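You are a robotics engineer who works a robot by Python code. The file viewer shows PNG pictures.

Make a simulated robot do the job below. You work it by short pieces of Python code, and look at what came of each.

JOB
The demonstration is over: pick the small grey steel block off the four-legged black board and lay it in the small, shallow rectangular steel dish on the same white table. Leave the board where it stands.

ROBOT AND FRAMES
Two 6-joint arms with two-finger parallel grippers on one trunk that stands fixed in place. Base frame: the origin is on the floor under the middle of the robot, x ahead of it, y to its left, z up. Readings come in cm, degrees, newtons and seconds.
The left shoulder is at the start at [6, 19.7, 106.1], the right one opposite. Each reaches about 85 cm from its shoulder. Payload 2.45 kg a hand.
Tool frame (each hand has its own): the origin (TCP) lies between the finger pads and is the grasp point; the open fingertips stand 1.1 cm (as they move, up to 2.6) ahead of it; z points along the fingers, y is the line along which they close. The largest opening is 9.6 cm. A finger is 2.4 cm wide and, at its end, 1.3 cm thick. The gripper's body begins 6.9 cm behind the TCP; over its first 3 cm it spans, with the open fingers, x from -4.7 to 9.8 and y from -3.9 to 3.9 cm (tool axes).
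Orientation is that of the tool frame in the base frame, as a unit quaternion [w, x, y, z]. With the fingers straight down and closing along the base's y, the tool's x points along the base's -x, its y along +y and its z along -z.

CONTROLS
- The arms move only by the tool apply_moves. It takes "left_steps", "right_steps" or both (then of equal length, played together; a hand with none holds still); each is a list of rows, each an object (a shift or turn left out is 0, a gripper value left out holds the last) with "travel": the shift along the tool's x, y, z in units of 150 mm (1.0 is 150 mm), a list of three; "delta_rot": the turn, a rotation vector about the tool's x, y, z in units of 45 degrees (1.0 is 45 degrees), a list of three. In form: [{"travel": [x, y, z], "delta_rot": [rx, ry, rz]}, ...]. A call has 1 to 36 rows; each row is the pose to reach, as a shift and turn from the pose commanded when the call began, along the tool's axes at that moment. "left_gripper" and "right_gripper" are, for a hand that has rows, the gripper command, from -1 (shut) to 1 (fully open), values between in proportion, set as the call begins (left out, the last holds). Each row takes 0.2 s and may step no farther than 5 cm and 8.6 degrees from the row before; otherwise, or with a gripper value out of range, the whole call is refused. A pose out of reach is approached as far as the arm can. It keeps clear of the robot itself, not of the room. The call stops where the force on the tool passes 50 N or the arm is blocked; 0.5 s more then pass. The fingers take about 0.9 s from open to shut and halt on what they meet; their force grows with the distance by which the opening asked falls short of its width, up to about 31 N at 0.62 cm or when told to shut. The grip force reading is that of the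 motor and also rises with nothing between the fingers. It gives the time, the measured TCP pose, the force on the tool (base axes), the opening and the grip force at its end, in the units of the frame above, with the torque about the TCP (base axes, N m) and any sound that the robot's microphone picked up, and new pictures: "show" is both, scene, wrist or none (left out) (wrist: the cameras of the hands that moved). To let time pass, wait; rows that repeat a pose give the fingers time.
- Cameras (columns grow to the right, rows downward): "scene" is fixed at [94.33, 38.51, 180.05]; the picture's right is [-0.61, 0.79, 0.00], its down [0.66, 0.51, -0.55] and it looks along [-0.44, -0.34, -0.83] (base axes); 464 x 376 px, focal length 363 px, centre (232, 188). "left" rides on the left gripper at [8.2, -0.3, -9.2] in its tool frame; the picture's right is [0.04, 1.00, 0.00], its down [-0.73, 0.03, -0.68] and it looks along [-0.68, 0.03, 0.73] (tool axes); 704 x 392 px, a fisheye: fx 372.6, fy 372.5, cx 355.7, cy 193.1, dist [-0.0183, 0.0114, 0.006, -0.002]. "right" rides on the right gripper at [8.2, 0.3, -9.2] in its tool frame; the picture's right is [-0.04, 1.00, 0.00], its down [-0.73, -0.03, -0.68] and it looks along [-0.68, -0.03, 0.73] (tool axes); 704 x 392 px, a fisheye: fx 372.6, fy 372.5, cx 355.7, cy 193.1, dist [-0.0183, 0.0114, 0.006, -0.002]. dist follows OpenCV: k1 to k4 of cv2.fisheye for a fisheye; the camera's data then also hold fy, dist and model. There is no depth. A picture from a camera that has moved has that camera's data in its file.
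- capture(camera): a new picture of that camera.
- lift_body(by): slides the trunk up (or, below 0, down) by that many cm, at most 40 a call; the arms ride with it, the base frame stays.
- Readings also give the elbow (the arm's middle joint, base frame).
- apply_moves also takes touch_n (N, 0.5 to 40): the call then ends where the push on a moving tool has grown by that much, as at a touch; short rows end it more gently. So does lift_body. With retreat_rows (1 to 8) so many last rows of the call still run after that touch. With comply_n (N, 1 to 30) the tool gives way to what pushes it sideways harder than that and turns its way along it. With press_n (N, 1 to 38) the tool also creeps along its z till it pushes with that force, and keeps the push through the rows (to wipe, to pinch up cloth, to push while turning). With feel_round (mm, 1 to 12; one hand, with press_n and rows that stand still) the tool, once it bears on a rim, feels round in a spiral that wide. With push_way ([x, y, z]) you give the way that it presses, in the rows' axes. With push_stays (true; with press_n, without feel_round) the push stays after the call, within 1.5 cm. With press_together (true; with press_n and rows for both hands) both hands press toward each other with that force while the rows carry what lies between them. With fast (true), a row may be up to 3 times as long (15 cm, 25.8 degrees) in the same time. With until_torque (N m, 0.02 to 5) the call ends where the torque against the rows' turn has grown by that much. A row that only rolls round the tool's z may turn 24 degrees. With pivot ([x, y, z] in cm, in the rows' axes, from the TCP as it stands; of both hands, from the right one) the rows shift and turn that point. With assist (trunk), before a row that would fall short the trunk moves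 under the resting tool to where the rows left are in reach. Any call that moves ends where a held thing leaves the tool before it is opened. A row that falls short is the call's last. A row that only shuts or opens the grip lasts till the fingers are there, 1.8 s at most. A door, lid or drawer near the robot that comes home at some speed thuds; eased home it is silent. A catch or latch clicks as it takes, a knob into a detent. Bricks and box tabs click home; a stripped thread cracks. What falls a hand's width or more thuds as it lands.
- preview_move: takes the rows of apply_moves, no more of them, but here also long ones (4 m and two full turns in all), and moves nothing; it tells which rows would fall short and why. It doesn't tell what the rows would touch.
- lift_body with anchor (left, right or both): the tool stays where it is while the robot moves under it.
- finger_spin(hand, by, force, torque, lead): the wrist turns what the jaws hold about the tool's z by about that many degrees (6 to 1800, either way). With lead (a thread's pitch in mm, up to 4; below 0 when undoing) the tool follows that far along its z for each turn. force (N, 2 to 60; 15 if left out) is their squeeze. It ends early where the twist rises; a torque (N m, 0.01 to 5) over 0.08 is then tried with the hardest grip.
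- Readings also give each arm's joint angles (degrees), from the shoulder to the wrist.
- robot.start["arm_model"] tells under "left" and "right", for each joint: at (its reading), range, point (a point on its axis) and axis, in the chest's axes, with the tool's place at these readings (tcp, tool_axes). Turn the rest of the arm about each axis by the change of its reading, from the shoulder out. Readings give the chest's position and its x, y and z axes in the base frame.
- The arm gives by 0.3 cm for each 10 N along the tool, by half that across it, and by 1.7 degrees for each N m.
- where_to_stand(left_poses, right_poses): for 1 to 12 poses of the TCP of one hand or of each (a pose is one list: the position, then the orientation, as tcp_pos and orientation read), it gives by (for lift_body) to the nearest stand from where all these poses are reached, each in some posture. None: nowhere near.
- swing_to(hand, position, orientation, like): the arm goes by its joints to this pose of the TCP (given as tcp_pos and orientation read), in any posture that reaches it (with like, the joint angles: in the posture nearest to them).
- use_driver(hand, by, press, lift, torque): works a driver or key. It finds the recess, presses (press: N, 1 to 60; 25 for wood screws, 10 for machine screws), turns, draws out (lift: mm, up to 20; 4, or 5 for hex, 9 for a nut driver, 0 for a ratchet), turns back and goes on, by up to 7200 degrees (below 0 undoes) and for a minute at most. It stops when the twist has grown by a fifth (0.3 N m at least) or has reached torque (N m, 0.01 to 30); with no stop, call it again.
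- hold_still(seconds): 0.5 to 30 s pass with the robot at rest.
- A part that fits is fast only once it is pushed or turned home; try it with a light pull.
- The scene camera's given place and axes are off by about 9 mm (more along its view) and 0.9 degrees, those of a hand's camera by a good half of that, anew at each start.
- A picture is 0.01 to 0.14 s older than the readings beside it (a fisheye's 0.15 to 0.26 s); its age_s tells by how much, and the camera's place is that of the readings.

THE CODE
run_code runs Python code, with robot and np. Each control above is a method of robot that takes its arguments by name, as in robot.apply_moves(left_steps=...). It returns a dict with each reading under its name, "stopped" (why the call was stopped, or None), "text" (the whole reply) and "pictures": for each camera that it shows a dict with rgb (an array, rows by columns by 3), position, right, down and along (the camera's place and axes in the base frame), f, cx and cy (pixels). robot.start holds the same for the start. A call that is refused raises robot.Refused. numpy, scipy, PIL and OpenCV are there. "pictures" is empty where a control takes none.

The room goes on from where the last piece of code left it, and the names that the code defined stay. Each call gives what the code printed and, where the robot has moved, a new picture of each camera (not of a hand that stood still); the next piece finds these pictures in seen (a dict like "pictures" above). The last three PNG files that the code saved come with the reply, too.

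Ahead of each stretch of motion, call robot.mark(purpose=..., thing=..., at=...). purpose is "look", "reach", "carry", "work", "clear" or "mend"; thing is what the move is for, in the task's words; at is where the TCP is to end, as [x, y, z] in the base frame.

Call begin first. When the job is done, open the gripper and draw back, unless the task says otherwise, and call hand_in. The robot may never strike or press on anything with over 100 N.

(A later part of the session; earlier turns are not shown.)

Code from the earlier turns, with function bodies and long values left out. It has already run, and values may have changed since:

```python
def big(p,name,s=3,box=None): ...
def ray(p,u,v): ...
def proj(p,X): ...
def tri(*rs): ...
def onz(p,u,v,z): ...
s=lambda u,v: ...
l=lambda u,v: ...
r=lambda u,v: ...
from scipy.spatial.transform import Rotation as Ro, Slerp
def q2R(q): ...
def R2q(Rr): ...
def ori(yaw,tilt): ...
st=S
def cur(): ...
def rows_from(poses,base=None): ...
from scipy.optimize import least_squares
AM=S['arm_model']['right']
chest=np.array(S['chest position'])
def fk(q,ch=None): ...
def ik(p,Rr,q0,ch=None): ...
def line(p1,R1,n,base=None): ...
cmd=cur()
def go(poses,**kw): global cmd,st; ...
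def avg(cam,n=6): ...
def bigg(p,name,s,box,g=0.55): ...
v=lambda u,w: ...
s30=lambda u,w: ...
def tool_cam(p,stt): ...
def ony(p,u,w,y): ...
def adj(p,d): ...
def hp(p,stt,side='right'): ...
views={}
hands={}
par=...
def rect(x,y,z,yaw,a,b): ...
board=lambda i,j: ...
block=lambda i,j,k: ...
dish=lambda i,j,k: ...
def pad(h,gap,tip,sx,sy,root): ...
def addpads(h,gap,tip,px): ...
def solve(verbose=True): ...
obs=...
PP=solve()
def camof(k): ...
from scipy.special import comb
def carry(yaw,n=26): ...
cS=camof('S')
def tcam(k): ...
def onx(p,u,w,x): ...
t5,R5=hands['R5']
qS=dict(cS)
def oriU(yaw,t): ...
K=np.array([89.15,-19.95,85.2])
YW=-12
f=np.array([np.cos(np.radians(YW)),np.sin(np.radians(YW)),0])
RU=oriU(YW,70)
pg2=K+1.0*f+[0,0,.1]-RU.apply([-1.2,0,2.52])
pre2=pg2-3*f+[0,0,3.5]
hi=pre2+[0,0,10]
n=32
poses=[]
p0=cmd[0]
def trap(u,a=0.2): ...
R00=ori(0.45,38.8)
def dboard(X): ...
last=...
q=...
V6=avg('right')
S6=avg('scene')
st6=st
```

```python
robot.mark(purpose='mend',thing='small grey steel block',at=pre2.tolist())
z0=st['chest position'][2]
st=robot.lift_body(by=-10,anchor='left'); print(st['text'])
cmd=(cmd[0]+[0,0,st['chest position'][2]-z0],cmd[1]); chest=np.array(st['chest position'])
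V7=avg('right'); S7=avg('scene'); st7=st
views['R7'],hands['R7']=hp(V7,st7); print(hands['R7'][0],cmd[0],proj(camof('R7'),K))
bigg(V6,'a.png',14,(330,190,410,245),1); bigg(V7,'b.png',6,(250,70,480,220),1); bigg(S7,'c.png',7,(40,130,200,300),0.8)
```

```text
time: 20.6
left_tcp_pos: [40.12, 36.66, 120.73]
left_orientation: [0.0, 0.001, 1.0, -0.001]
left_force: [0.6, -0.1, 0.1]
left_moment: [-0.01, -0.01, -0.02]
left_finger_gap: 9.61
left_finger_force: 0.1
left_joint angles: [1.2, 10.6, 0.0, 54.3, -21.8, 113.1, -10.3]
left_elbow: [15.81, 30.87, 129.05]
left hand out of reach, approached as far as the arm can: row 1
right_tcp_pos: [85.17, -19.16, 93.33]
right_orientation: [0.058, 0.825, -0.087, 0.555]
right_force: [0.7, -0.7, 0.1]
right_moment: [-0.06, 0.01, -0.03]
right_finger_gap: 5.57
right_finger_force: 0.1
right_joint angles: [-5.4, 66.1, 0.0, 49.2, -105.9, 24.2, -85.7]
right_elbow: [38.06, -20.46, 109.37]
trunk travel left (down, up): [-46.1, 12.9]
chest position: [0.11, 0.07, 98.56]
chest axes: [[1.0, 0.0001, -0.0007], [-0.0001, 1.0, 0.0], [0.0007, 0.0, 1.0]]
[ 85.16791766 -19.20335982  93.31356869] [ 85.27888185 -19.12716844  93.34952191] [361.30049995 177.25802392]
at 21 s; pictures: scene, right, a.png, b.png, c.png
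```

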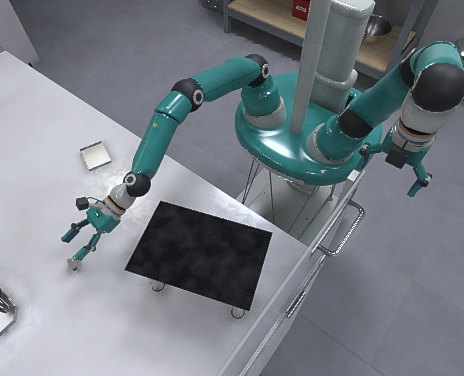

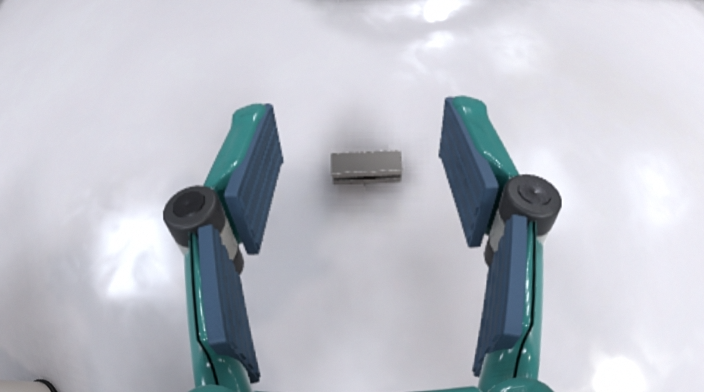

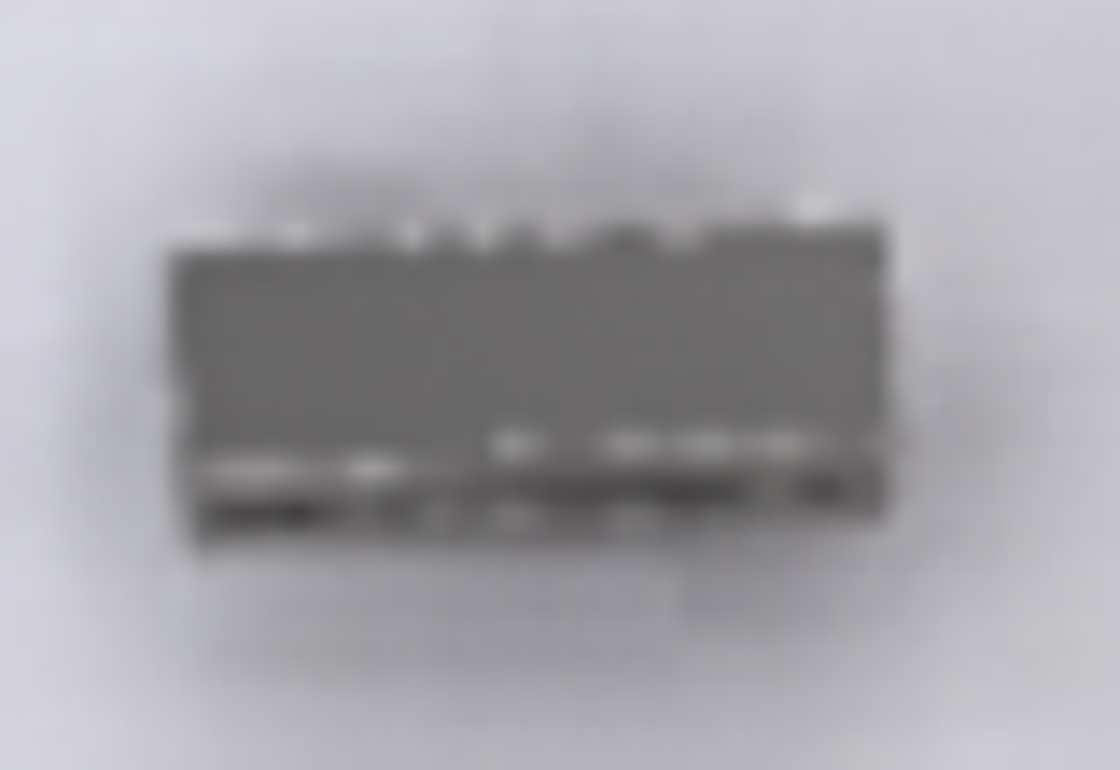

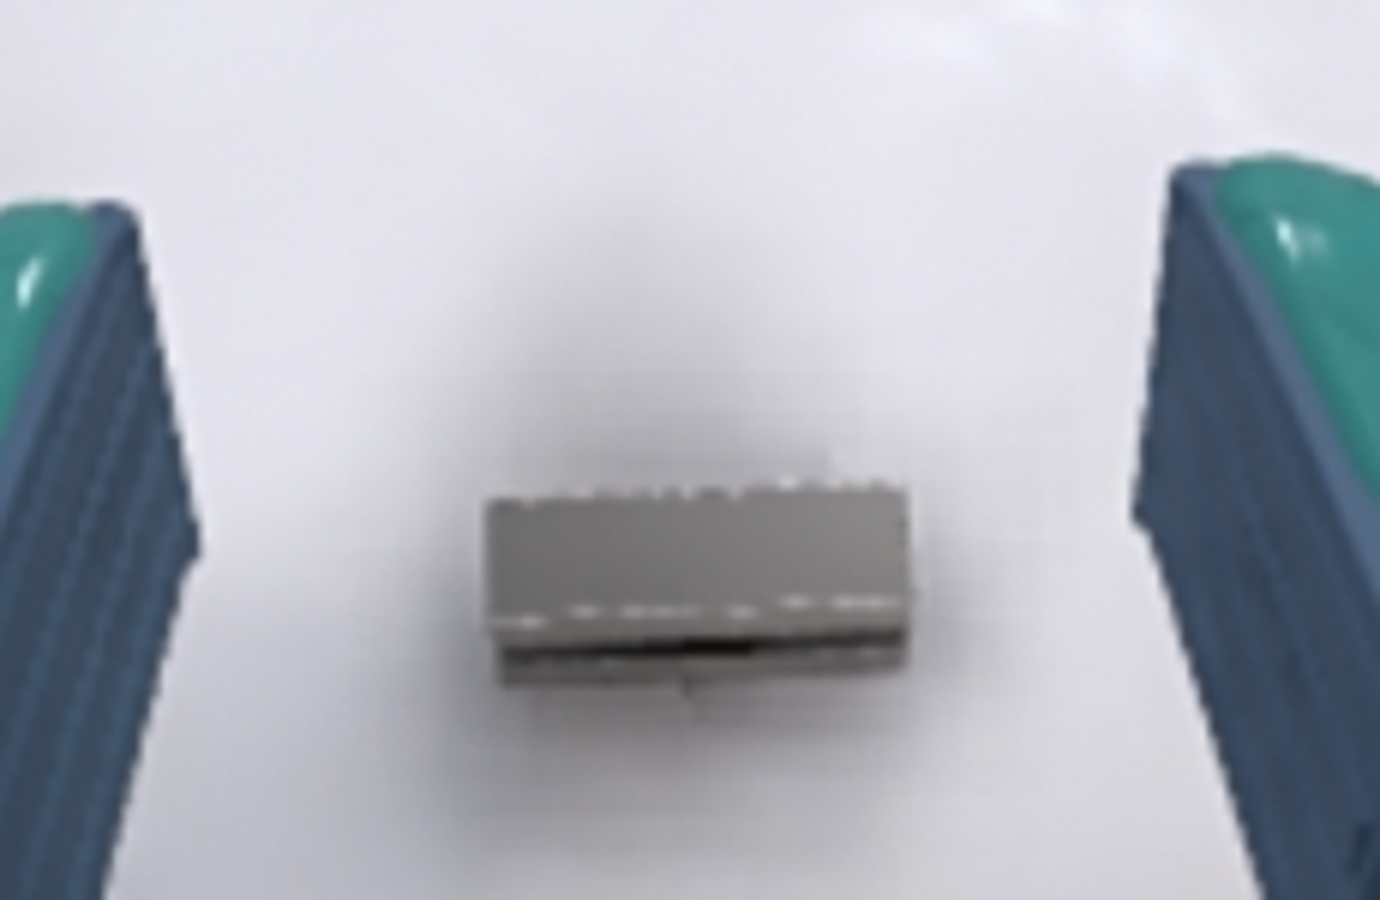

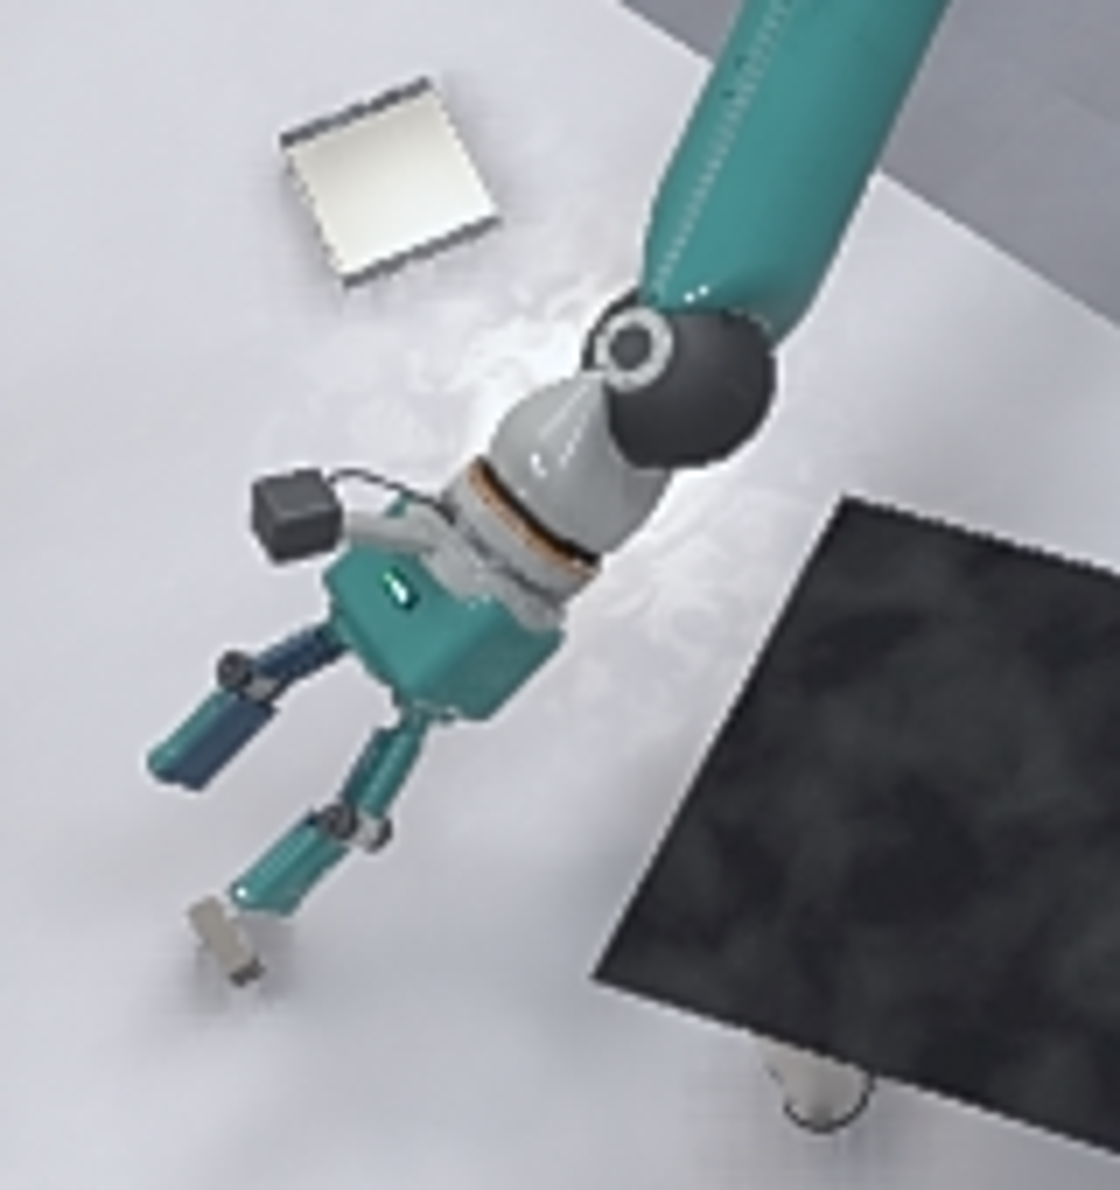

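```python
par.update(mx=(89.2,3),my=(-20,3),myaw=(-12,8),tip56=(2.28,.15))
for k_ in PP:
    if k_[0] in 'bkd': par[k_]=(PP[k_],par[k_][1])
blk2=lambda i,j,k:(lambda P:rect(P['mx'],P['my'],P['dz']+k*2*P['ka'],P['myaw'],i*P['kh']/2,j*P['kb']))
for ijk,a,b in [((1,1,1),(166,245),(485,497)),((1,-1,1),(887,218),(906,484)),((-1,1,1),(178,472),(489,624)),((-1,-1,1),(895,442),(912,602)),((-1,1,0),(192,555),(501,688)),((-1,-1,0),(888,525),(906,668))]:
    obs.append(('R6',blk2(*ijk),np.array(a)/14+[330,190],.8)); obs.append(('R7',blk2(*ijk),np.array(b)/6+[250,70],.8))
for ijk,a in [((1,-1,1),(245,268)),((1,1,1),(908,318)),((-1,1,0),(920,30))]: obs.append(('R5',blk2(*ijk),np.array(a)/20+[305,0],.8))
for ijk,a in [((-1,-1,1),(435,232)),((1,-1,1),(322,305)),((1,1,1),(497,585)),((-1,1,1),(615,495)),((1,1,0),(555,638)),((-1,1,0),(668,555))]: obs.append(('S',blk2(*ijk),np.array(a)/30+[56,250],.8))
obs+=[('S',pad('R7',5.57,'tip56',-1,1,0),(40+197/7,130+792/7),1),('S',pad('R7',5.57,'tip56',1,1,0),(40+158/7,130+782/7),1)]
PP=solve(False)
for k_,f_,px,s_ in obs[-23:]: print(k_,(proj(camof(k_),f_(PP))-px).round(1),end='; ')
K=np.array([PP['mx'],PP['my'],PP['dz']])
for YW in (-13,-11,-9):
  f=np.array([np.cos(np.radians(YW)),np.sin(np.radians(YW)),0])
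  for t in (69,70,71):
    for d in (0.7,1.0):
        Rr=oriU(YW,t); p=K+d*f+[0,0,.1]-Rr.apply([-1.2,0,2.52]); w=p-Rr.apply([0,0,22.16])
        print(YW,t,d,p.round(2),np.linalg.norm(w-chest-AM['point'][1]).round(2),robot.preview_move(right_steps=rows_from([(p,Rr)],cmd))['text'][:95])
```

```text
{'w': (1.14, 0.01), 'Lp': (4.25, 0.04), 'tip96': (1.01, 0.08), 'tip60': (2.16, 0.08), 'bx': (69.09, 0.09), 'by': (10.38, 0.08), 'bz': (100.34, 0.08), 'byaw': (19.26, 0.21), 'ba': (9.79, 0.08), 'bb': (14.9, 0.07), 'kx': (76.19, 0.08), 'ky': (5.36, 0.03), 'kyaw': (18.57, 0.59), 'ka': (0.67, 0.02), 'kb': (1.79, 0.01), 'kh': (1.17, 0.03), 'dx': (59.72, 0.12), 'dy': (-45.24, 0.1), 'dz': (85.0, 0.13), 'dyaw': (-21.85, 0.65), 'da': (3.83, 0.09), 'db': (4.95, 0.07), 'dh': (0.6, 0.22), 'R0': (-0.13, 0.02), 'R1': (0.37, 0.07), 'R2': (1.79, 0.07), 'R3': (0.01, 0.12), 'R4': (0.03, 0.08), 'R5': (0.35, 0.1), 'L0': (0.23, 0.07), 'L1': (0.17, 0.09), 'L2': (0.35, 0.09), 'L3': (0.02, 0.32), 'L4': (-0.47, 0.26), 'L5': (-0.26, 0.21), 'S0': (0.91, 0.28), 'S1': (-0.91, 0.31), 'S2': (0.9, 0.23), 'S3': (0.39, 0.2), 'S4': (-0.15, 0.17), 'S5': (0.34, 0.12), 'mx': (89.42, 0.09), 'my': (-20.25, 0.03), 'myaw': (-11.6, 0.52), 'tip56': (2.33, 0.12)}
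R6 [0.6 0.8]; R7 [-0.5 -0.3]; R6 [1.  0.4]; R7 [-1.  -1.1]; R6 [0.  0.5]; R7 [-1.2 -1.4]; R6 [1.6 0.3]; R7 [-0.  -0.8]; R6 [0.4 1. ]; R7 [-0.7 -0.2]; R6 [1. 1.]; R7 [-0.8  0.3]; R5 [ 0.2 -0.7]; R5 [-1.3 -1.3]; R5 [-0.4 -2. ]; S [-0.5 -0.1]; S [-0.7  0.1]; S [-0.4  0.1]; S [-0.4  0.4]; S [-0.6  0.2]; S [-0.4  0.3]; S [ 0.5 -0.1]; S [-0.  -0.2]; -13 69 0.7 [ 88.23 -19.97  87.12] 62.26 every row is in reach
-13 69 1.0 [ 88.52 -20.04  87.12] 62.55 every row is in reach
-13 70 0.7 [ 88.2  -19.97  87.09] 62.12 every row is in reach
-13 70 1.0 [ 88.49 -20.03  87.09] 62.41 every row is in reach
-13 71 0.7 [ 88.16 -19.96  87.05] 61.99 every row is in reach
-13 71 1.0 [ 88.46 -20.02  87.05] 62.28 every row is in reach
-11 69 0.7 [ 88.22 -20.01  87.12] 62.05 every row is in reach
-11 69 1.0 [ 88.52 -20.07  87.12] 62.35 every row is in reach
-11 70 0.7 [ 88.19 -20.01  87.09] 61.91 every row is in reach
-11 70 1.0 [ 88.48 -20.07  87.09] 62.2 every row is in reach
-11 71 0.7 [ 88.15 -20.    87.05] 61.78 every row is in reach
-11 71 1.0 [ 88.45 -20.06  87.05] 62.07 every row is in reach
-9 69 0.7 [ 88.21 -20.06  87.12] 61.88 every row is in reach
-9 69 1.0 [ 88.51 -20.1   87.12] 62.18 every row is in reach
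-9 70 0.7 [ 88.18 -20.05  87.09] 61.74 every row is in reach
-9 70 1.0 [ 88.48 -20.1   87.09] 62.03 every row is in reach
-9 71 0.7 [ 88.15 -20.05  87.05] 61.61 every row is in reach
-9 71 1.0 [ 88.44 -20.09  87.05] 61.9 every row is in reach
at 21 s; pictures: scene
```

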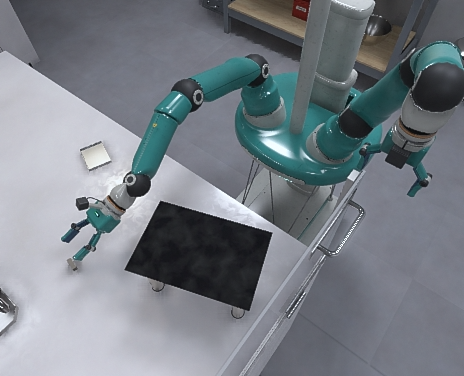

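```python
YW=-11.3; f=np.array([np.cos(np.radians(YW)),np.sin(np.radians(YW)),0]); RU=oriU(YW,70)
pg2=K+1.0*f+[0,0,.1]-RU.apply([-1.2,0,2.52])
robot.mark(purpose='mend',thing='small grey steel block',at=pg2.tolist())
off=hands['R7'][0]-cmd[0]
go(line(pg2-off*0.5,RU,10,cmd),touch_n=3)
V8=avg('right'); S8=avg('scene'); st8=st
views['R8'],hands['R8']=hp(V8,st8); print(hands['R8'][0],cmd[0],(RU.inv()*hands['R8'][1]).as_rotvec(degrees=True))
for ijk in [(1,1,1),(1,-1,1),(-1,1,1),(-1,-1,1),(-1,1,0),(-1,-1,0)]: print(ijk,((proj(camof('R8'),blk2(*ijk)(PP))-[250,70])*6).round())
bigg(V8,'b.png',6,(250,70,480,220),1); bigg(S8,'c.png',7,(40,150,180,300),0.8)
```

```text
time: 24.1
left_tcp_pos: [40.11, 36.69, 120.69]
left_orientation: [0.0, 0.0, 1.0, -0.001]
left_force: [-0.7, -0.3, -0.1]
left_moment: [0.0, 0.04, 0.0]
left_finger_gap: 9.61
left_finger_force: 0.1
left_joint angles: [1.2, 10.5, 0.0, 54.5, -21.8, 113.0, -10.3]
left_elbow: [15.81, 30.87, 129.05]
right_tcp_pos: [88.47, -20.02, 86.94]
right_orientation: [0.059, 0.817, -0.082, 0.568]
right_force: [-0.3, 0.0, -0.2]
right_moment: [-0.03, 0.03, 0.0]
right_finger_gap: 5.57
right_finger_force: 0.0
right_joint angles: [-2.2, 84.9, 0.0, 21.0, -89.7, 19.3, -105.4]
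right_elbow: [39.88, -18.29, 98.5]
right joints allow a turn about the tool's z of: [280.0, -70.0]
trunk travel left (down, up): [-46.1, 12.9]
chest position: [0.11, 0.08, 98.56]
chest axes: [[1.0, 0.0, -0.0007], [0.0, 1.0, -0.0001], [0.0007, 0.0001, 1.0]]
[ 88.38339982 -20.04528501  86.9000158 ] [ 88.53859782 -20.02223229  87.10545995] [-0.33881482 -0.36545923 -0.07403214]
(1, 1, 1) [328. 418.]
(1, -1, 1) [995. 394.]
(-1, 1, 1) [316. 606.]
(-1, -1, 1) [1018.  580.]
(-1, 1, 0) [355. 726.]
(-1, -1, 0) [992. 703.]
at 24 s; pictures: scene, right, b.png, c.png
```

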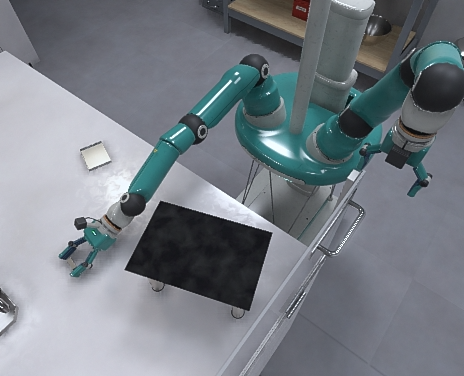

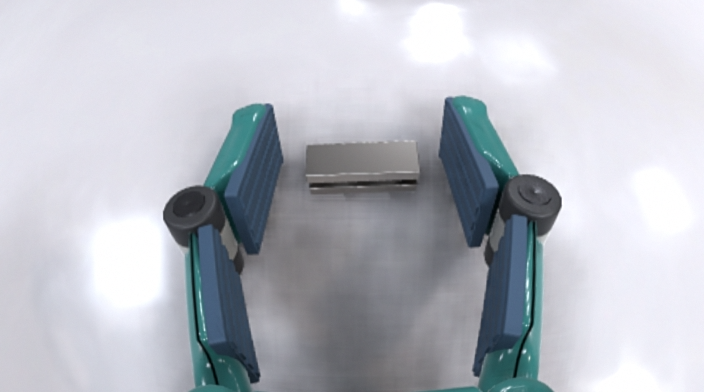

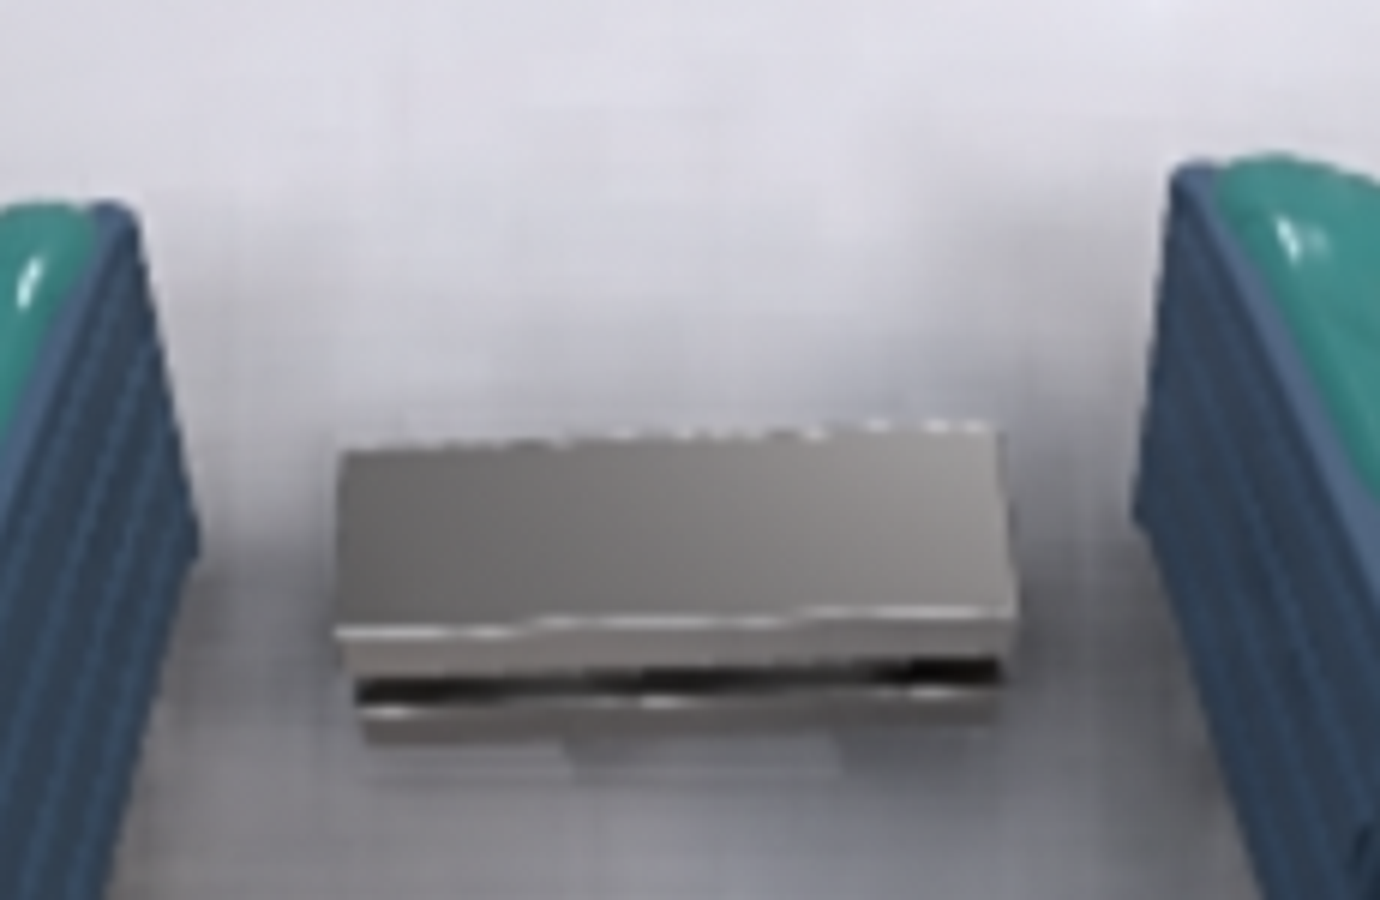

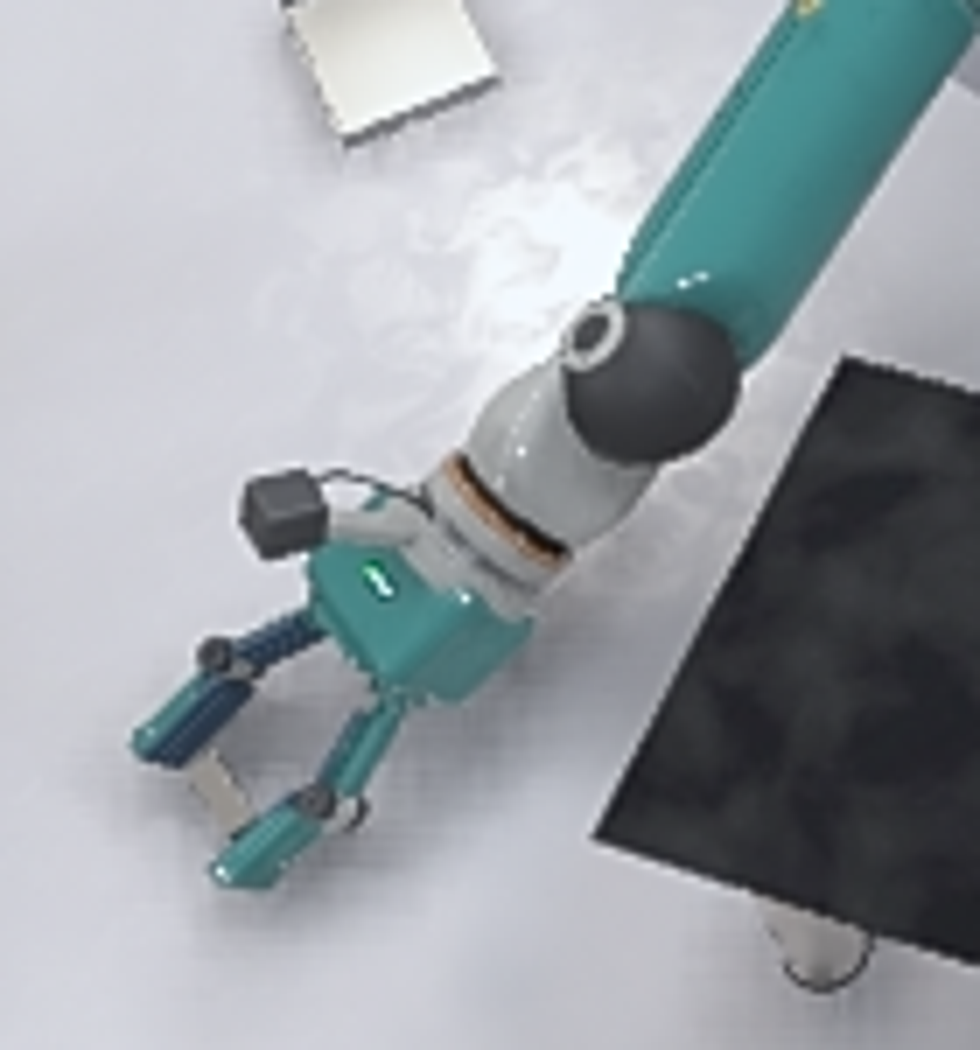

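```python
def blockfit(k,pxs):
    c=camof(k)
    def r_(x):
        P_=dict(PP); P_.update(mx=x[0],my=x[1],dz=x[2],myaw=x[3])
        return np.concatenate([proj(c,blk2(*ijk)(P_))-(np.array(px)/6+[250,70]) for ijk,px in zip([(1,1,1),(1,-1,1),(-1,1,1),(-1,-1,1),(-1,1,0),(-1,-1,0)],pxs)])
    o=least_squares(r_,[*(hands[k][0]+[1,0,-2]),-11]); P_=dict(PP); P_.update(mx=o.x[0],my=o.x[1],dz=o.x[2],myaw=o.x[3]); print(o.x.round(2),o.fun.round(1))
    t,Rr=hands[k]
    for ijk in [(1,0,1),(-1,0,1),(-1,0,0),(1,0,0),(0,0,.5)]: print(ijk,Rr.inv().apply(blk2(*ijk)(P_)-t).round(2))
    print('tip',(t+Rr.apply([-1.2,0,2.52]))[2]-o.x[2],'box',(t+Rr.apply([-4.7,0,-7.9]))[2]-o.x[2]); return o.x
x8=blockfit('R8',[(342,447),(994,422),(333,634),(1018,610),(364,747),(998,724)])
```

```text
[ 89.4  -20.28  84.74 -11.51] [-0.1  0.   0.4  0.1 -0.3 -0.2  0.3 -0.4  0.6  0.2 -0.8  0.3]
(1, 0, 1) [-0.21  0.02  1.82]
(-1, 0, 1) [-0.61  0.02  0.72]
(-1, 0, 0) [-1.87  0.02  1.19]
(1, 0, 0) [-1.46  0.02  2.28]
(0, 0, 0.5) [-1.04  0.02  1.5 ]
tip 0.1619885030014956 box 0.5069061791804756
at 24 s; pictures: none, as the robot has not moved
```

```python
p=cmd[0]+[0,0,-0.12]
go([(p,RU)]*3,right_gripper=-0.32)
V9=avg('right'); st9=st
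views['R9'],hands['R9']=hp(V9,st9); print(hands['R9'][0])
bigg(V9,'b.png',6,(250,70,480,220),1)
q=np.array(st['right_joint angles'])
for p,yw,t in [((88.3,-20.1,88),-11.3,70),((85,-20.8,89),-12,70),((80,-23.5,89.5),-14,70),((74,-29,90),-16,70),((68,-35,90),-18,70),((63,-41,90),-20,70),((58.8,-44.9,90),-21.9,70),((58.8,-44.9,87),-21.9,70),((58.8,-44.9,87),-21.9,65)]:
    q,c=ik(np.array(p),oriU(yw,t),q); pts=fk(q)[0]; print(p,q,c,pts[[3,5]].round(1).tolist(),round(min(dboard(pts[3]+(pts[5]-pts[3])*u) for u in np.linspace(0,1,20)),1),round(min(dboard(pts[5]+(pts[7]-pts[5])*u) for u in np.linspace(0,1,20)),1))
```

```text
time: 24.7
left_tcp_pos: [40.0, 36.65, 120.73]
left_orientation: [0.0, 0.0, 1.0, -0.001]
left_force: [1.2, -0.1, 0.3]
left_mean force: [0.3, 0.29, 0.22]
left_moment: [0.0, 0.02, 0.0]
left_finger_gap: 9.61
left_finger_force: 0.0
left_joint angles: [1.3, 10.5, 0.0, 54.5, -21.8, 113.0, -10.3]
left_elbow: [15.67, 31.33, 128.91]
right_tcp_pos: [88.4, -19.92, 87.06]
right_orientation: [0.056, 0.814, -0.08, 0.572]
right_force: [-0.1, 0.3, 4.3]
right_mean force: [-0.38, -0.25, 3.41]
right_moment: [-0.01, -0.02, 0.0]
right_finger_gap: 3.62
right_finger_force: 8.2
right_joint angles: [-2.0, 84.3, 0.0, 22.5, -92.9, 18.8, -102.1]
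right_elbow: [39.74, -18.7, 99.16]
right joints allow a turn about the tool's z of: [280.0, -70.0]
trunk travel left (down, up): [-46.1, 12.9]
chest position: [0.07, 0.1, 98.57]
chest axes: [[1.0, 0.0, -0.0003], [0.0, 1.0, -0.0003], [0.0003, 0.0003, 1.0]]
[ 88.39670801 -19.97229545  87.02371686]
(88.3, -20.1, 88) [ -2.2  81.7   0.   26.4 -96.7  19.1 -98. ] 0.0 [[39.7, -18.9, 100.4], [67.9, -16.0, 95.6]] 9.4 9.6
(85, -20.8, 89) [  -2.2   68.7    0.    53.1 -127.8   25.2  -64.3] 0.0 [[38.5, -21.5, 107.5], [64.6, -16.5, 96.5]] 9.5 9.5
(80, -23.5, 89.5) [  -0.6   58.1    0.    74.4 -141.9   33.5  -48. ] 0.0 [[36.4, -24.4, 112.6], [59.8, -18.5, 97.1]] 12.6 12.4
(74, -29, 90) [   4.5   47.7    0.    92.7 -153.1   39.6  -37.1] 0.0 [[33.1, -28.5, 116.7], [54.0, -23.3, 97.6]] 19.6 18.7
(68, -35, 90) [  11.8   39.5   -0.   106.2 -163.3   43.9  -29.1] 0.0 [[29.6, -32.4, 119.2], [48.2, -28.6, 97.6]] 27.3 25.8
(63, -41, 90) [  20.2   33.6   -0.   113.9 -172.9   45.4  -23.2] 0.0 [[26.2, -35.5, 120.5], [43.4, -33.9, 97.6]] 34.4 32.6
(58.8, -44.9, 90) [  26.7   29.4    0.   119.2 -179.5   47.   -19.3] 0.0 [[23.5, -37.3, 121.5], [39.5, -37.1, 97.6]] 39.4 37.5
(58.8, -44.9, 87) [  28.1   33.9   -0.   118.8 -181.2   51.1  -18.4] 0.0 [[25.1, -38.1, 119.5], [39.5, -37.1, 94.6]] 39.4 37.5
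(58.8, -44.9, 87) [  27.2   31.9   -0.   117.4 -177.7   42.9  -20.6] 0.0 [[24.5, -37.6, 120.4], [40.2, -37.4, 96.3]] 39.2 37.5
at 25 s; pictures: scene, right, b.png
```

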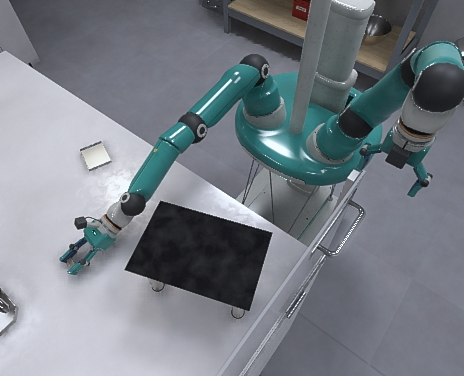

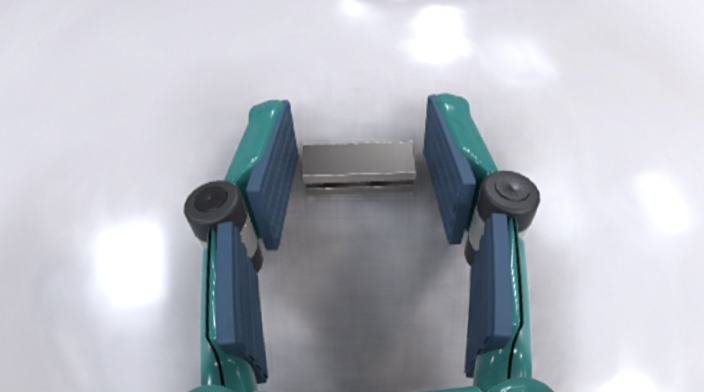

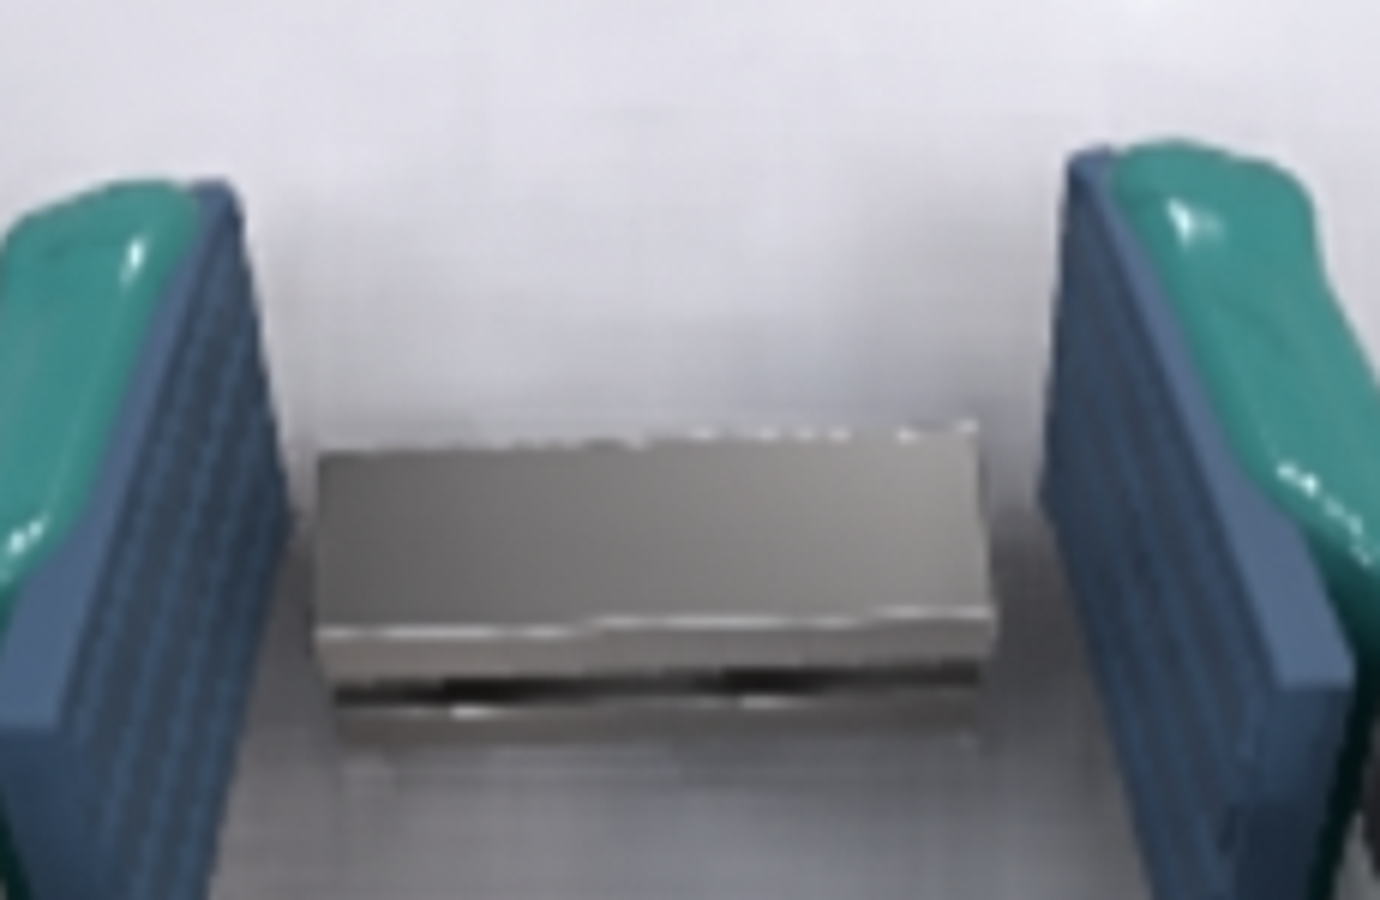

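```python
r_=robot.capture(camera='right'); print(r_['text'])
q9=np.array(st['right_joint angles'])
qq=np.array([26,30,0,117,-160,45,-30.])
for yw in (-32,-36,-40,-44):
    for t in (62,65,68):
        q,c=ik(np.array([59,-44.7,87.2]),oriU(yw,t),qq); q2,c=ik(np.array([59,-44.7,95]),oriU(yw,t),qq); print(yw,t,q,q2)
bt=np.array([-1.04,0,1.5])
def carry2(yw,t,n=26):
    RD=oriU(yw,t); fd=np.array([np.cos(np.radians(PP['dyaw'])),np.sin(np.radians(PP['dyaw'])),0])
    pd=np.array([PP['dx'],PP['dy'],0])+0.3*fd-RD.apply(bt); pd[2]=85.0+0.15-RD.apply([-1.2,0,2.52])[2]
    a=cmd[0]; e=pd+[0,0,2.3]
    C=np.array([a,a+[-.5,0,4],a+[-8,-1.5,3],[68,-36,90.5],e+[2,2,.8],e]); k=len(C)-1
    U=np.linspace(0,1,2000); B=sum(comb(k,i)*(U**i*(1-U)**(k-i))[:,None]*C[i] for i in range(k+1))
    sL=np.r_[0,np.cumsum(np.linalg.norm(np.diff(B,axis=0),axis=1))]; out=[]
    for i in range(1,n+1):
        u=i/n; j=min(np.searchsorted(sL,(3*u*u-2*u**3)*sL[-1]),1999); p=B[j]
        g=np.clip((p[1]-a[1])/(e[1]-a[1]),0,1); out.append((p,oriU(YW+(yw-YW)*g,70+(t-70)*g)))
    return out,pd,RD
poses,pd,RD=carry2(-38,64); q=q9
for p,Rr in poses+[(pd,RD)]:
    q,c=ik(p,Rr,q); pts=fk(q)[0]; print(p.round(1),q,round(min(dboard(pts[3]+(pts[5]-pts[3])*u) for u in np.linspace(0,1,20)),1))
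print(robot.preview_move(right_steps=rows_from(poses+[(pd,RD)],cmd))['text'])
bigg(r_['pictures']['right'],'b.png',6,(250,70,480,220),1)
```

```text
taken
-32 62 [  21.3   32.5   -0.   115.8 -155.5   43.9  -30.8] [  17.6   22.3   -0.   114.4 -142.9   35.1  -43.1]
-32 65 [  21.7   33.5   -0.   116.9 -158.8   48.4  -28. ] [  17.9   23.    -0.   116.  -148.4   39.2  -38.1]
-32 68 [  22.1   34.8    0.   117.8 -161.7   53.   -25.7] [  18.3   23.9   -0.   117.4 -152.9   43.5  -34.1]
-36 62 [  19.5   33.4   -0.   115.  -148.9   46.3  -33. ] [  15.7   23.3    0.   113.7 -136.3   38.6  -45.9]
-36 65 [  19.8   34.4    0.   116.1 -152.3   50.7  -30. ] [  16.    24.    -0.   115.3 -141.7   42.4  -41. ]
-36 68 [  20.1   35.7   -0.   117.  -155.3   55.2  -27.6] [  16.3   24.9    0.   116.7 -146.1   46.5  -36.9]
-40 62 [  17.7   34.4    0.   114.  -142.7   48.8  -34.9] [  14.    24.4    0.   112.7 -130.5   42.2  -48.1]
-40 65 [  17.9   35.5   -0.   115.  -146.1   53.   -31.8] [  14.2   25.2   -0.   114.2 -135.5   45.7  -43.3]
-40 68 [  18.2   36.7   -0.   115.9 -149.1   57.3  -29.2] [  14.4   26.1   -0.   115.5 -139.9   49.5  -39.3]
-44 62 [  16.    35.5   -0.   112.6 -136.8   51.2  -36.5] [  12.3   25.7   -0.   111.3 -125.1   45.6  -49.7]
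-44 65 [  16.2   36.6    0.   113.6 -140.2   55.2  -33.4] [  12.4   26.5   -0.   112.8 -129.9   49.   -45.1]
-44 68 [  16.4   37.9    0.   114.4 -143.2   59.3  -30.8] [  12.6   27.4   -0.   114.1 -134.1   52.6  -41.2]
[ 88.5 -20.   87.2] [  -1.9   84.9   -0.    21.2  -90.8   18.8 -104.4] 9.3
[ 88.4 -20.   87.6] [ -2.1  82.7  -0.   25.  -95.4  19.  -99.4] 9.3
[ 87.9 -20.2  88.3] [  -2.3   79.2    0.    31.5 -103.5   19.8  -90.7] 9.3
[ 87.1 -20.5  88.9] [  -2.3   75.    -0.    39.4 -112.6   21.3  -80.8] 9.5
[ 86.  -21.   89.3] [  -2.2   70.9    0.    47.1 -120.2   23.4  -72.3] 9.7
[ 84.7 -21.8  89.6] [  -1.9   67.2    0.    54.3 -125.9   25.7  -65.7] 10.2
[ 83.2 -22.7  89.8] [  -1.5   63.8    0.    60.9 -130.1   28.1  -60.6] 10.9
[ 81.7 -23.8  90. ] [  -1.    60.6    0.    67.  -133.2   30.5  -56.6] 11.8
[ 80.1 -25.   90.1] [  -0.4   57.6    0.    72.7 -135.5   32.9  -53.3] 12.9
[ 78.4 -26.3  90.2] [   0.4   54.7    0.    78.  -137.2   35.1  -50.6] 14.3
[ 76.7 -27.7  90.2] [   1.3   52.1    0.    82.8 -138.5   37.1  -48.4] 15.7
[ 75.  -29.2  90.3] [   2.4   49.5    0.    87.3 -139.4   38.9  -46.5] 17.4
[ 73.3 -30.8  90.3] [   3.5   47.1    0.    91.4 -140.2   40.6  -44.9] 19.0
[ 71.7 -32.3  90.3] [   4.7   44.9    0.    95.1 -140.8   42.   -43.4] 20.6
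[ 70.  -33.9  90.3] [   6.    42.8    0.    98.5 -141.3   43.3  -42.2] 22.2
[ 68.5 -35.5  90.3] [   7.4   40.8   -0.   101.5 -141.7   44.3  -41.1] 23.8
[ 66.9 -37.   90.3] [   8.8   39.     0.   104.1 -142.1   45.1  -40.1] 25.3
[ 65.5 -38.4  90.2] [  10.2   37.4    0.   106.4 -142.5   45.8  -39.2] 26.8
[ 64.2 -39.7  90.2] [  11.6   36.     0.   108.4 -142.8   46.3  -38.5] 28.1
[ 63.  -41.   90.2] [  12.9   34.7    0.   110.1 -143.2   46.6  -37.8] 29.4
[ 62.  -42.1  90.1] [  14.2   33.7   -0.   111.4 -143.5   46.9  -37.2] 30.5
[ 61. -43.  90.] [  15.3   32.8   -0.   112.6 -143.9   47.1  -36.6] 31.4
[ 60.3 -43.8  89.9] [  16.2   32.2   -0.   113.5 -144.2   47.3  -36.1] 32.2
[ 59.8 -44.3  89.8] [  17.    31.8   -0.   114.1 -144.6   47.5  -35.7] 32.8
[ 59.4 -44.7  89.7] [  17.4   31.6   -0.   114.5 -144.8   47.6  -35.4] 33.1
[ 59.3 -44.8  89.6] [  17.6   31.5    0.   114.6 -144.9   47.6  -35.3] 33.2
[ 59.3 -44.8  87.3] [  18.7   34.7   -0.   114.5 -147.7   49.9  -32.4] 33.2
every row is in reach
at 25 s; pictures: scene, b.png
```

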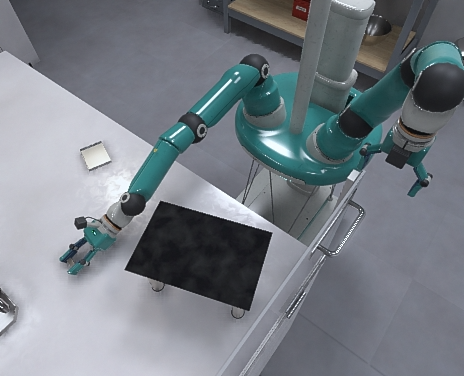

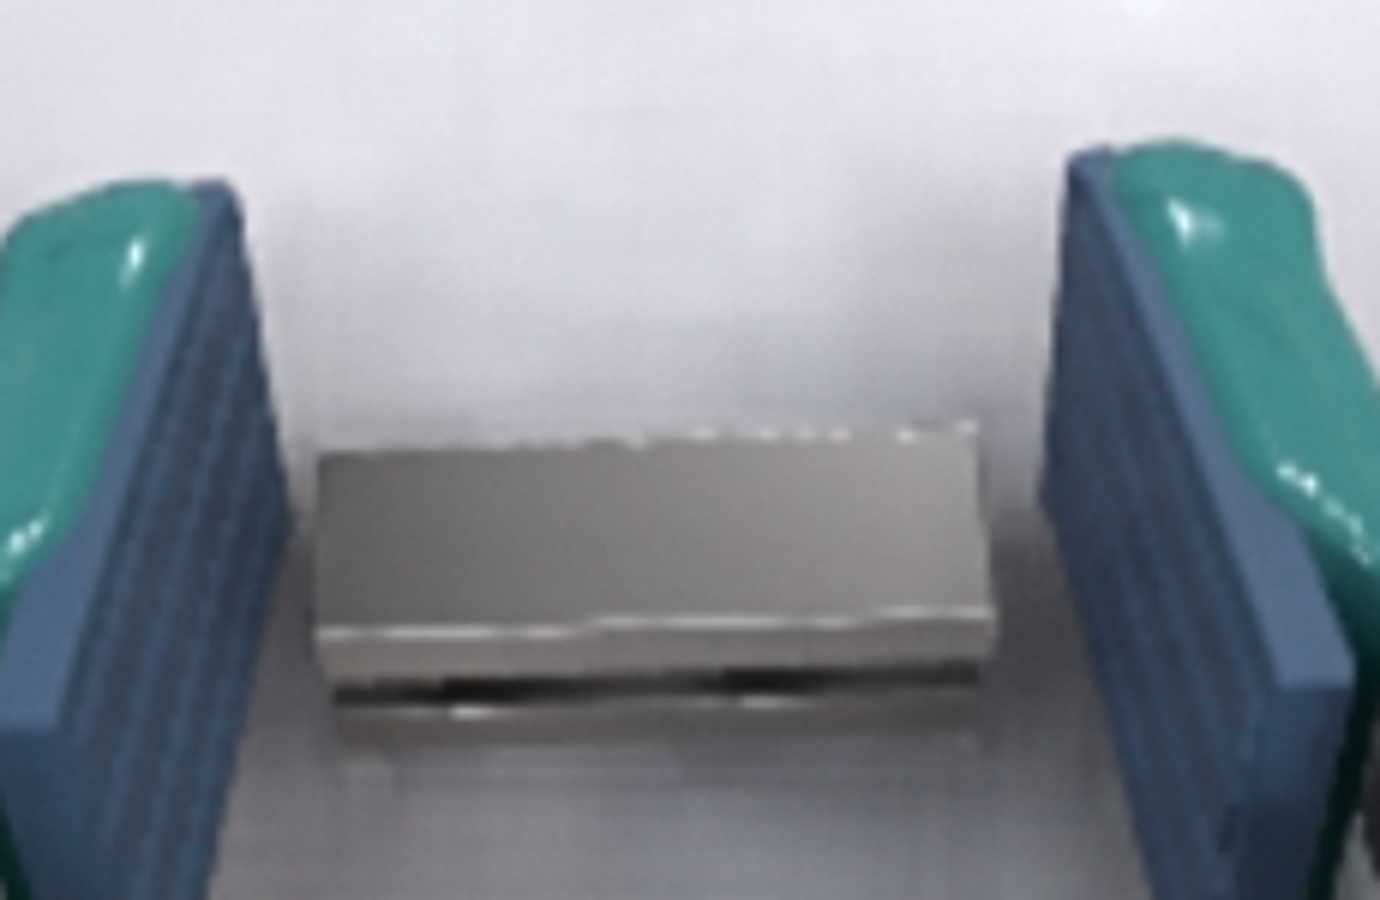

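```python
st=robot.hold_still(seconds=0.5); print({k:v for k,v in st.items() if k.startswith('right')})
V9=avg('right'); st9=st
views['R9'],hands['R9']=hp(V9,st9); print(hands['R9'][0])
bigg(V9,'b.png',6,(250,70,480,220),1)
```

```text
{'right_tcp_pos': [88.44, -19.92, 87.05], 'right_orientation': [0.055, 0.814, -0.079, 0.572], 'right_force': [-0.7, 1.5, 2.1], 'right_mean force': [-1.3, 0.12, 3.45], 'right_moment': [-0.02, -0.03, -0.01], 'right_finger_gap': 3.62, 'right_finger_force': 12.2, 'right_joint angles': [-2.0, 84.6, 0.0, 21.8, -92.4, 18.8, -102.7], 'right_elbow': [39.55, -18.85, 99.01]}
[ 88.42812492 -19.95659196  87.01365481]
at 25 s; pictures: scene, b.png
```

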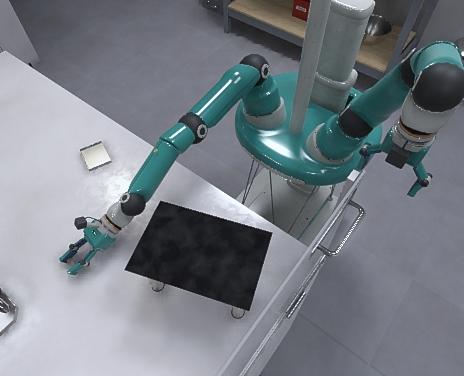

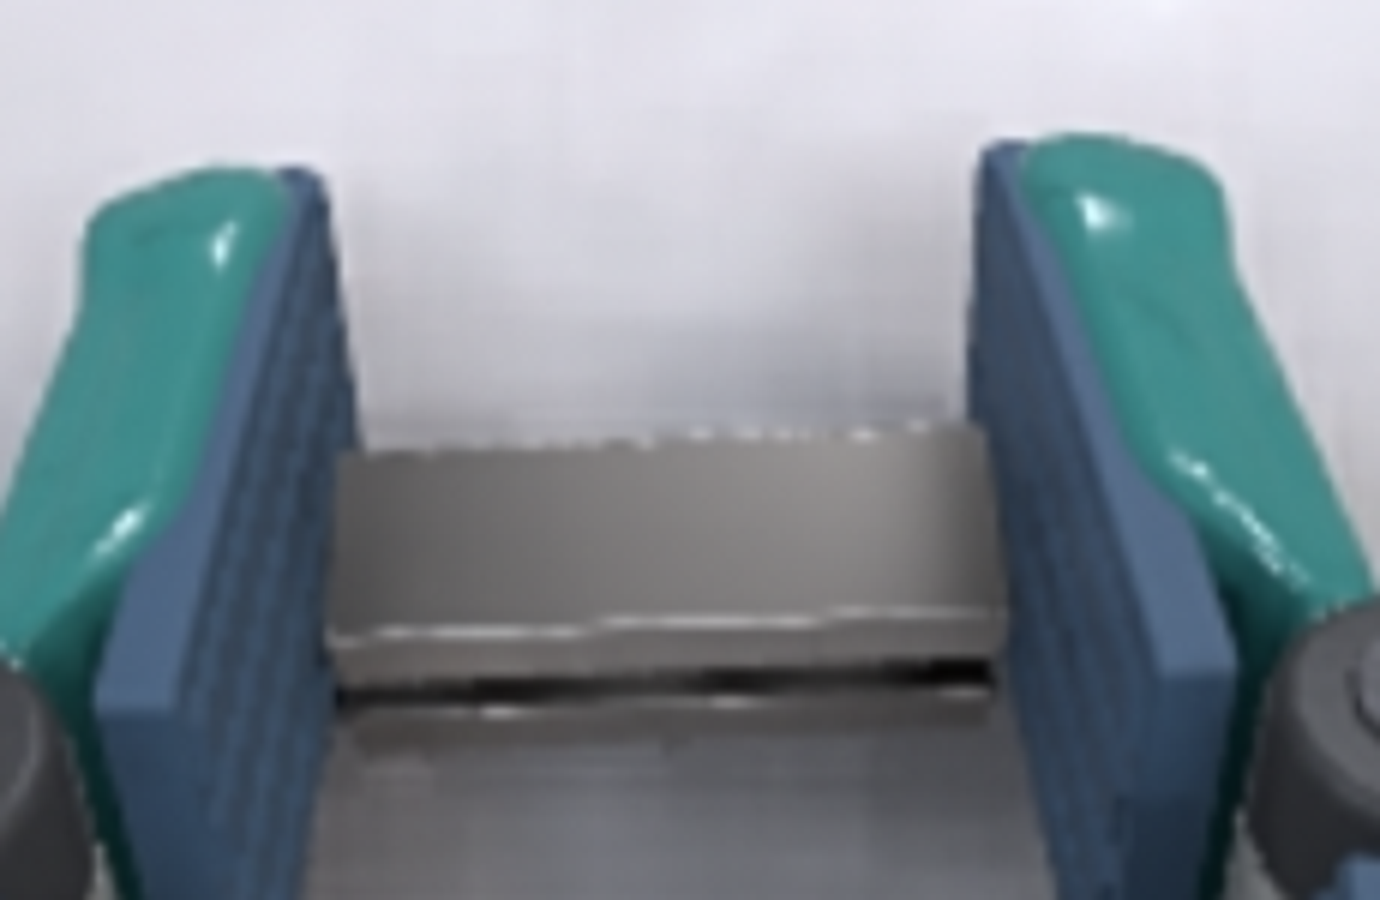

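```python
dense,pd,RD=carry2(-34,65,n=600)
Pd=np.array([p for p,_ in dense]); sD=np.r_[0,np.cumsum(np.linalg.norm(np.diff(Pd,axis=0),axis=1))]
def piece(s0,s1,n):
    return [dense[min(np.searchsorted(sD,s0+(s1-s0)*(3*(i/n)**2-2*(i/n)**3)),len(dense)-1)] for i in range(1,n+1)]
A=piece(0,12,11); print(A[-1][0])
robot.mark(purpose='carry',thing='small grey steel block',at=A[-1][0].tolist())
go(A)
V10=avg('right'); bigg(V10,'b.png',6,(250,70,480,220),1)
```

```text
[ 79.24909768 -25.63391744  90.12693811]
time: 27.7
left_tcp_pos: [40.05, 36.61, 120.73]
left_orientation: [0.0, 0.0, 1.0, -0.001]
left_force: [1.1, 0.3, 0.0]
left_moment: [0.0, 0.02, -0.03]
left_finger_gap: 9.61
left_finger_force: 0.0
left_joint angles: [1.2, 10.5, 0.0, 54.4, -21.8, 113.0, -10.3]
left_elbow: [15.83, 30.72, 129.01]
right_tcp_pos: [79.28, -25.76, 89.84]
right_orientation: [0.079, 0.817, -0.118, 0.559]
right_force: [0.3, -0.7, -0.9]
right_moment: [0.02, 0.02, 0.05]
right_finger_gap: 3.62
right_finger_force: 11.3
right_joint angles: [0.4, 55.9, 0.0, 76.1, -139.0, 33.6, -49.9]
right_elbow: [35.58, -25.5, 113.53]
right joints allow a turn about the tool's z of: [220.0, -120.0]
trunk travel left (down, up): [-46.1, 12.9]
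chest position: [0.11, 0.07, 98.56]
chest axes: [[1.0, 0.0, -0.0007], [0.0, 1.0, 0.0], [0.0007, 0.0, 1.0]]
at 28 s; pictures: scene, right, b.png
```

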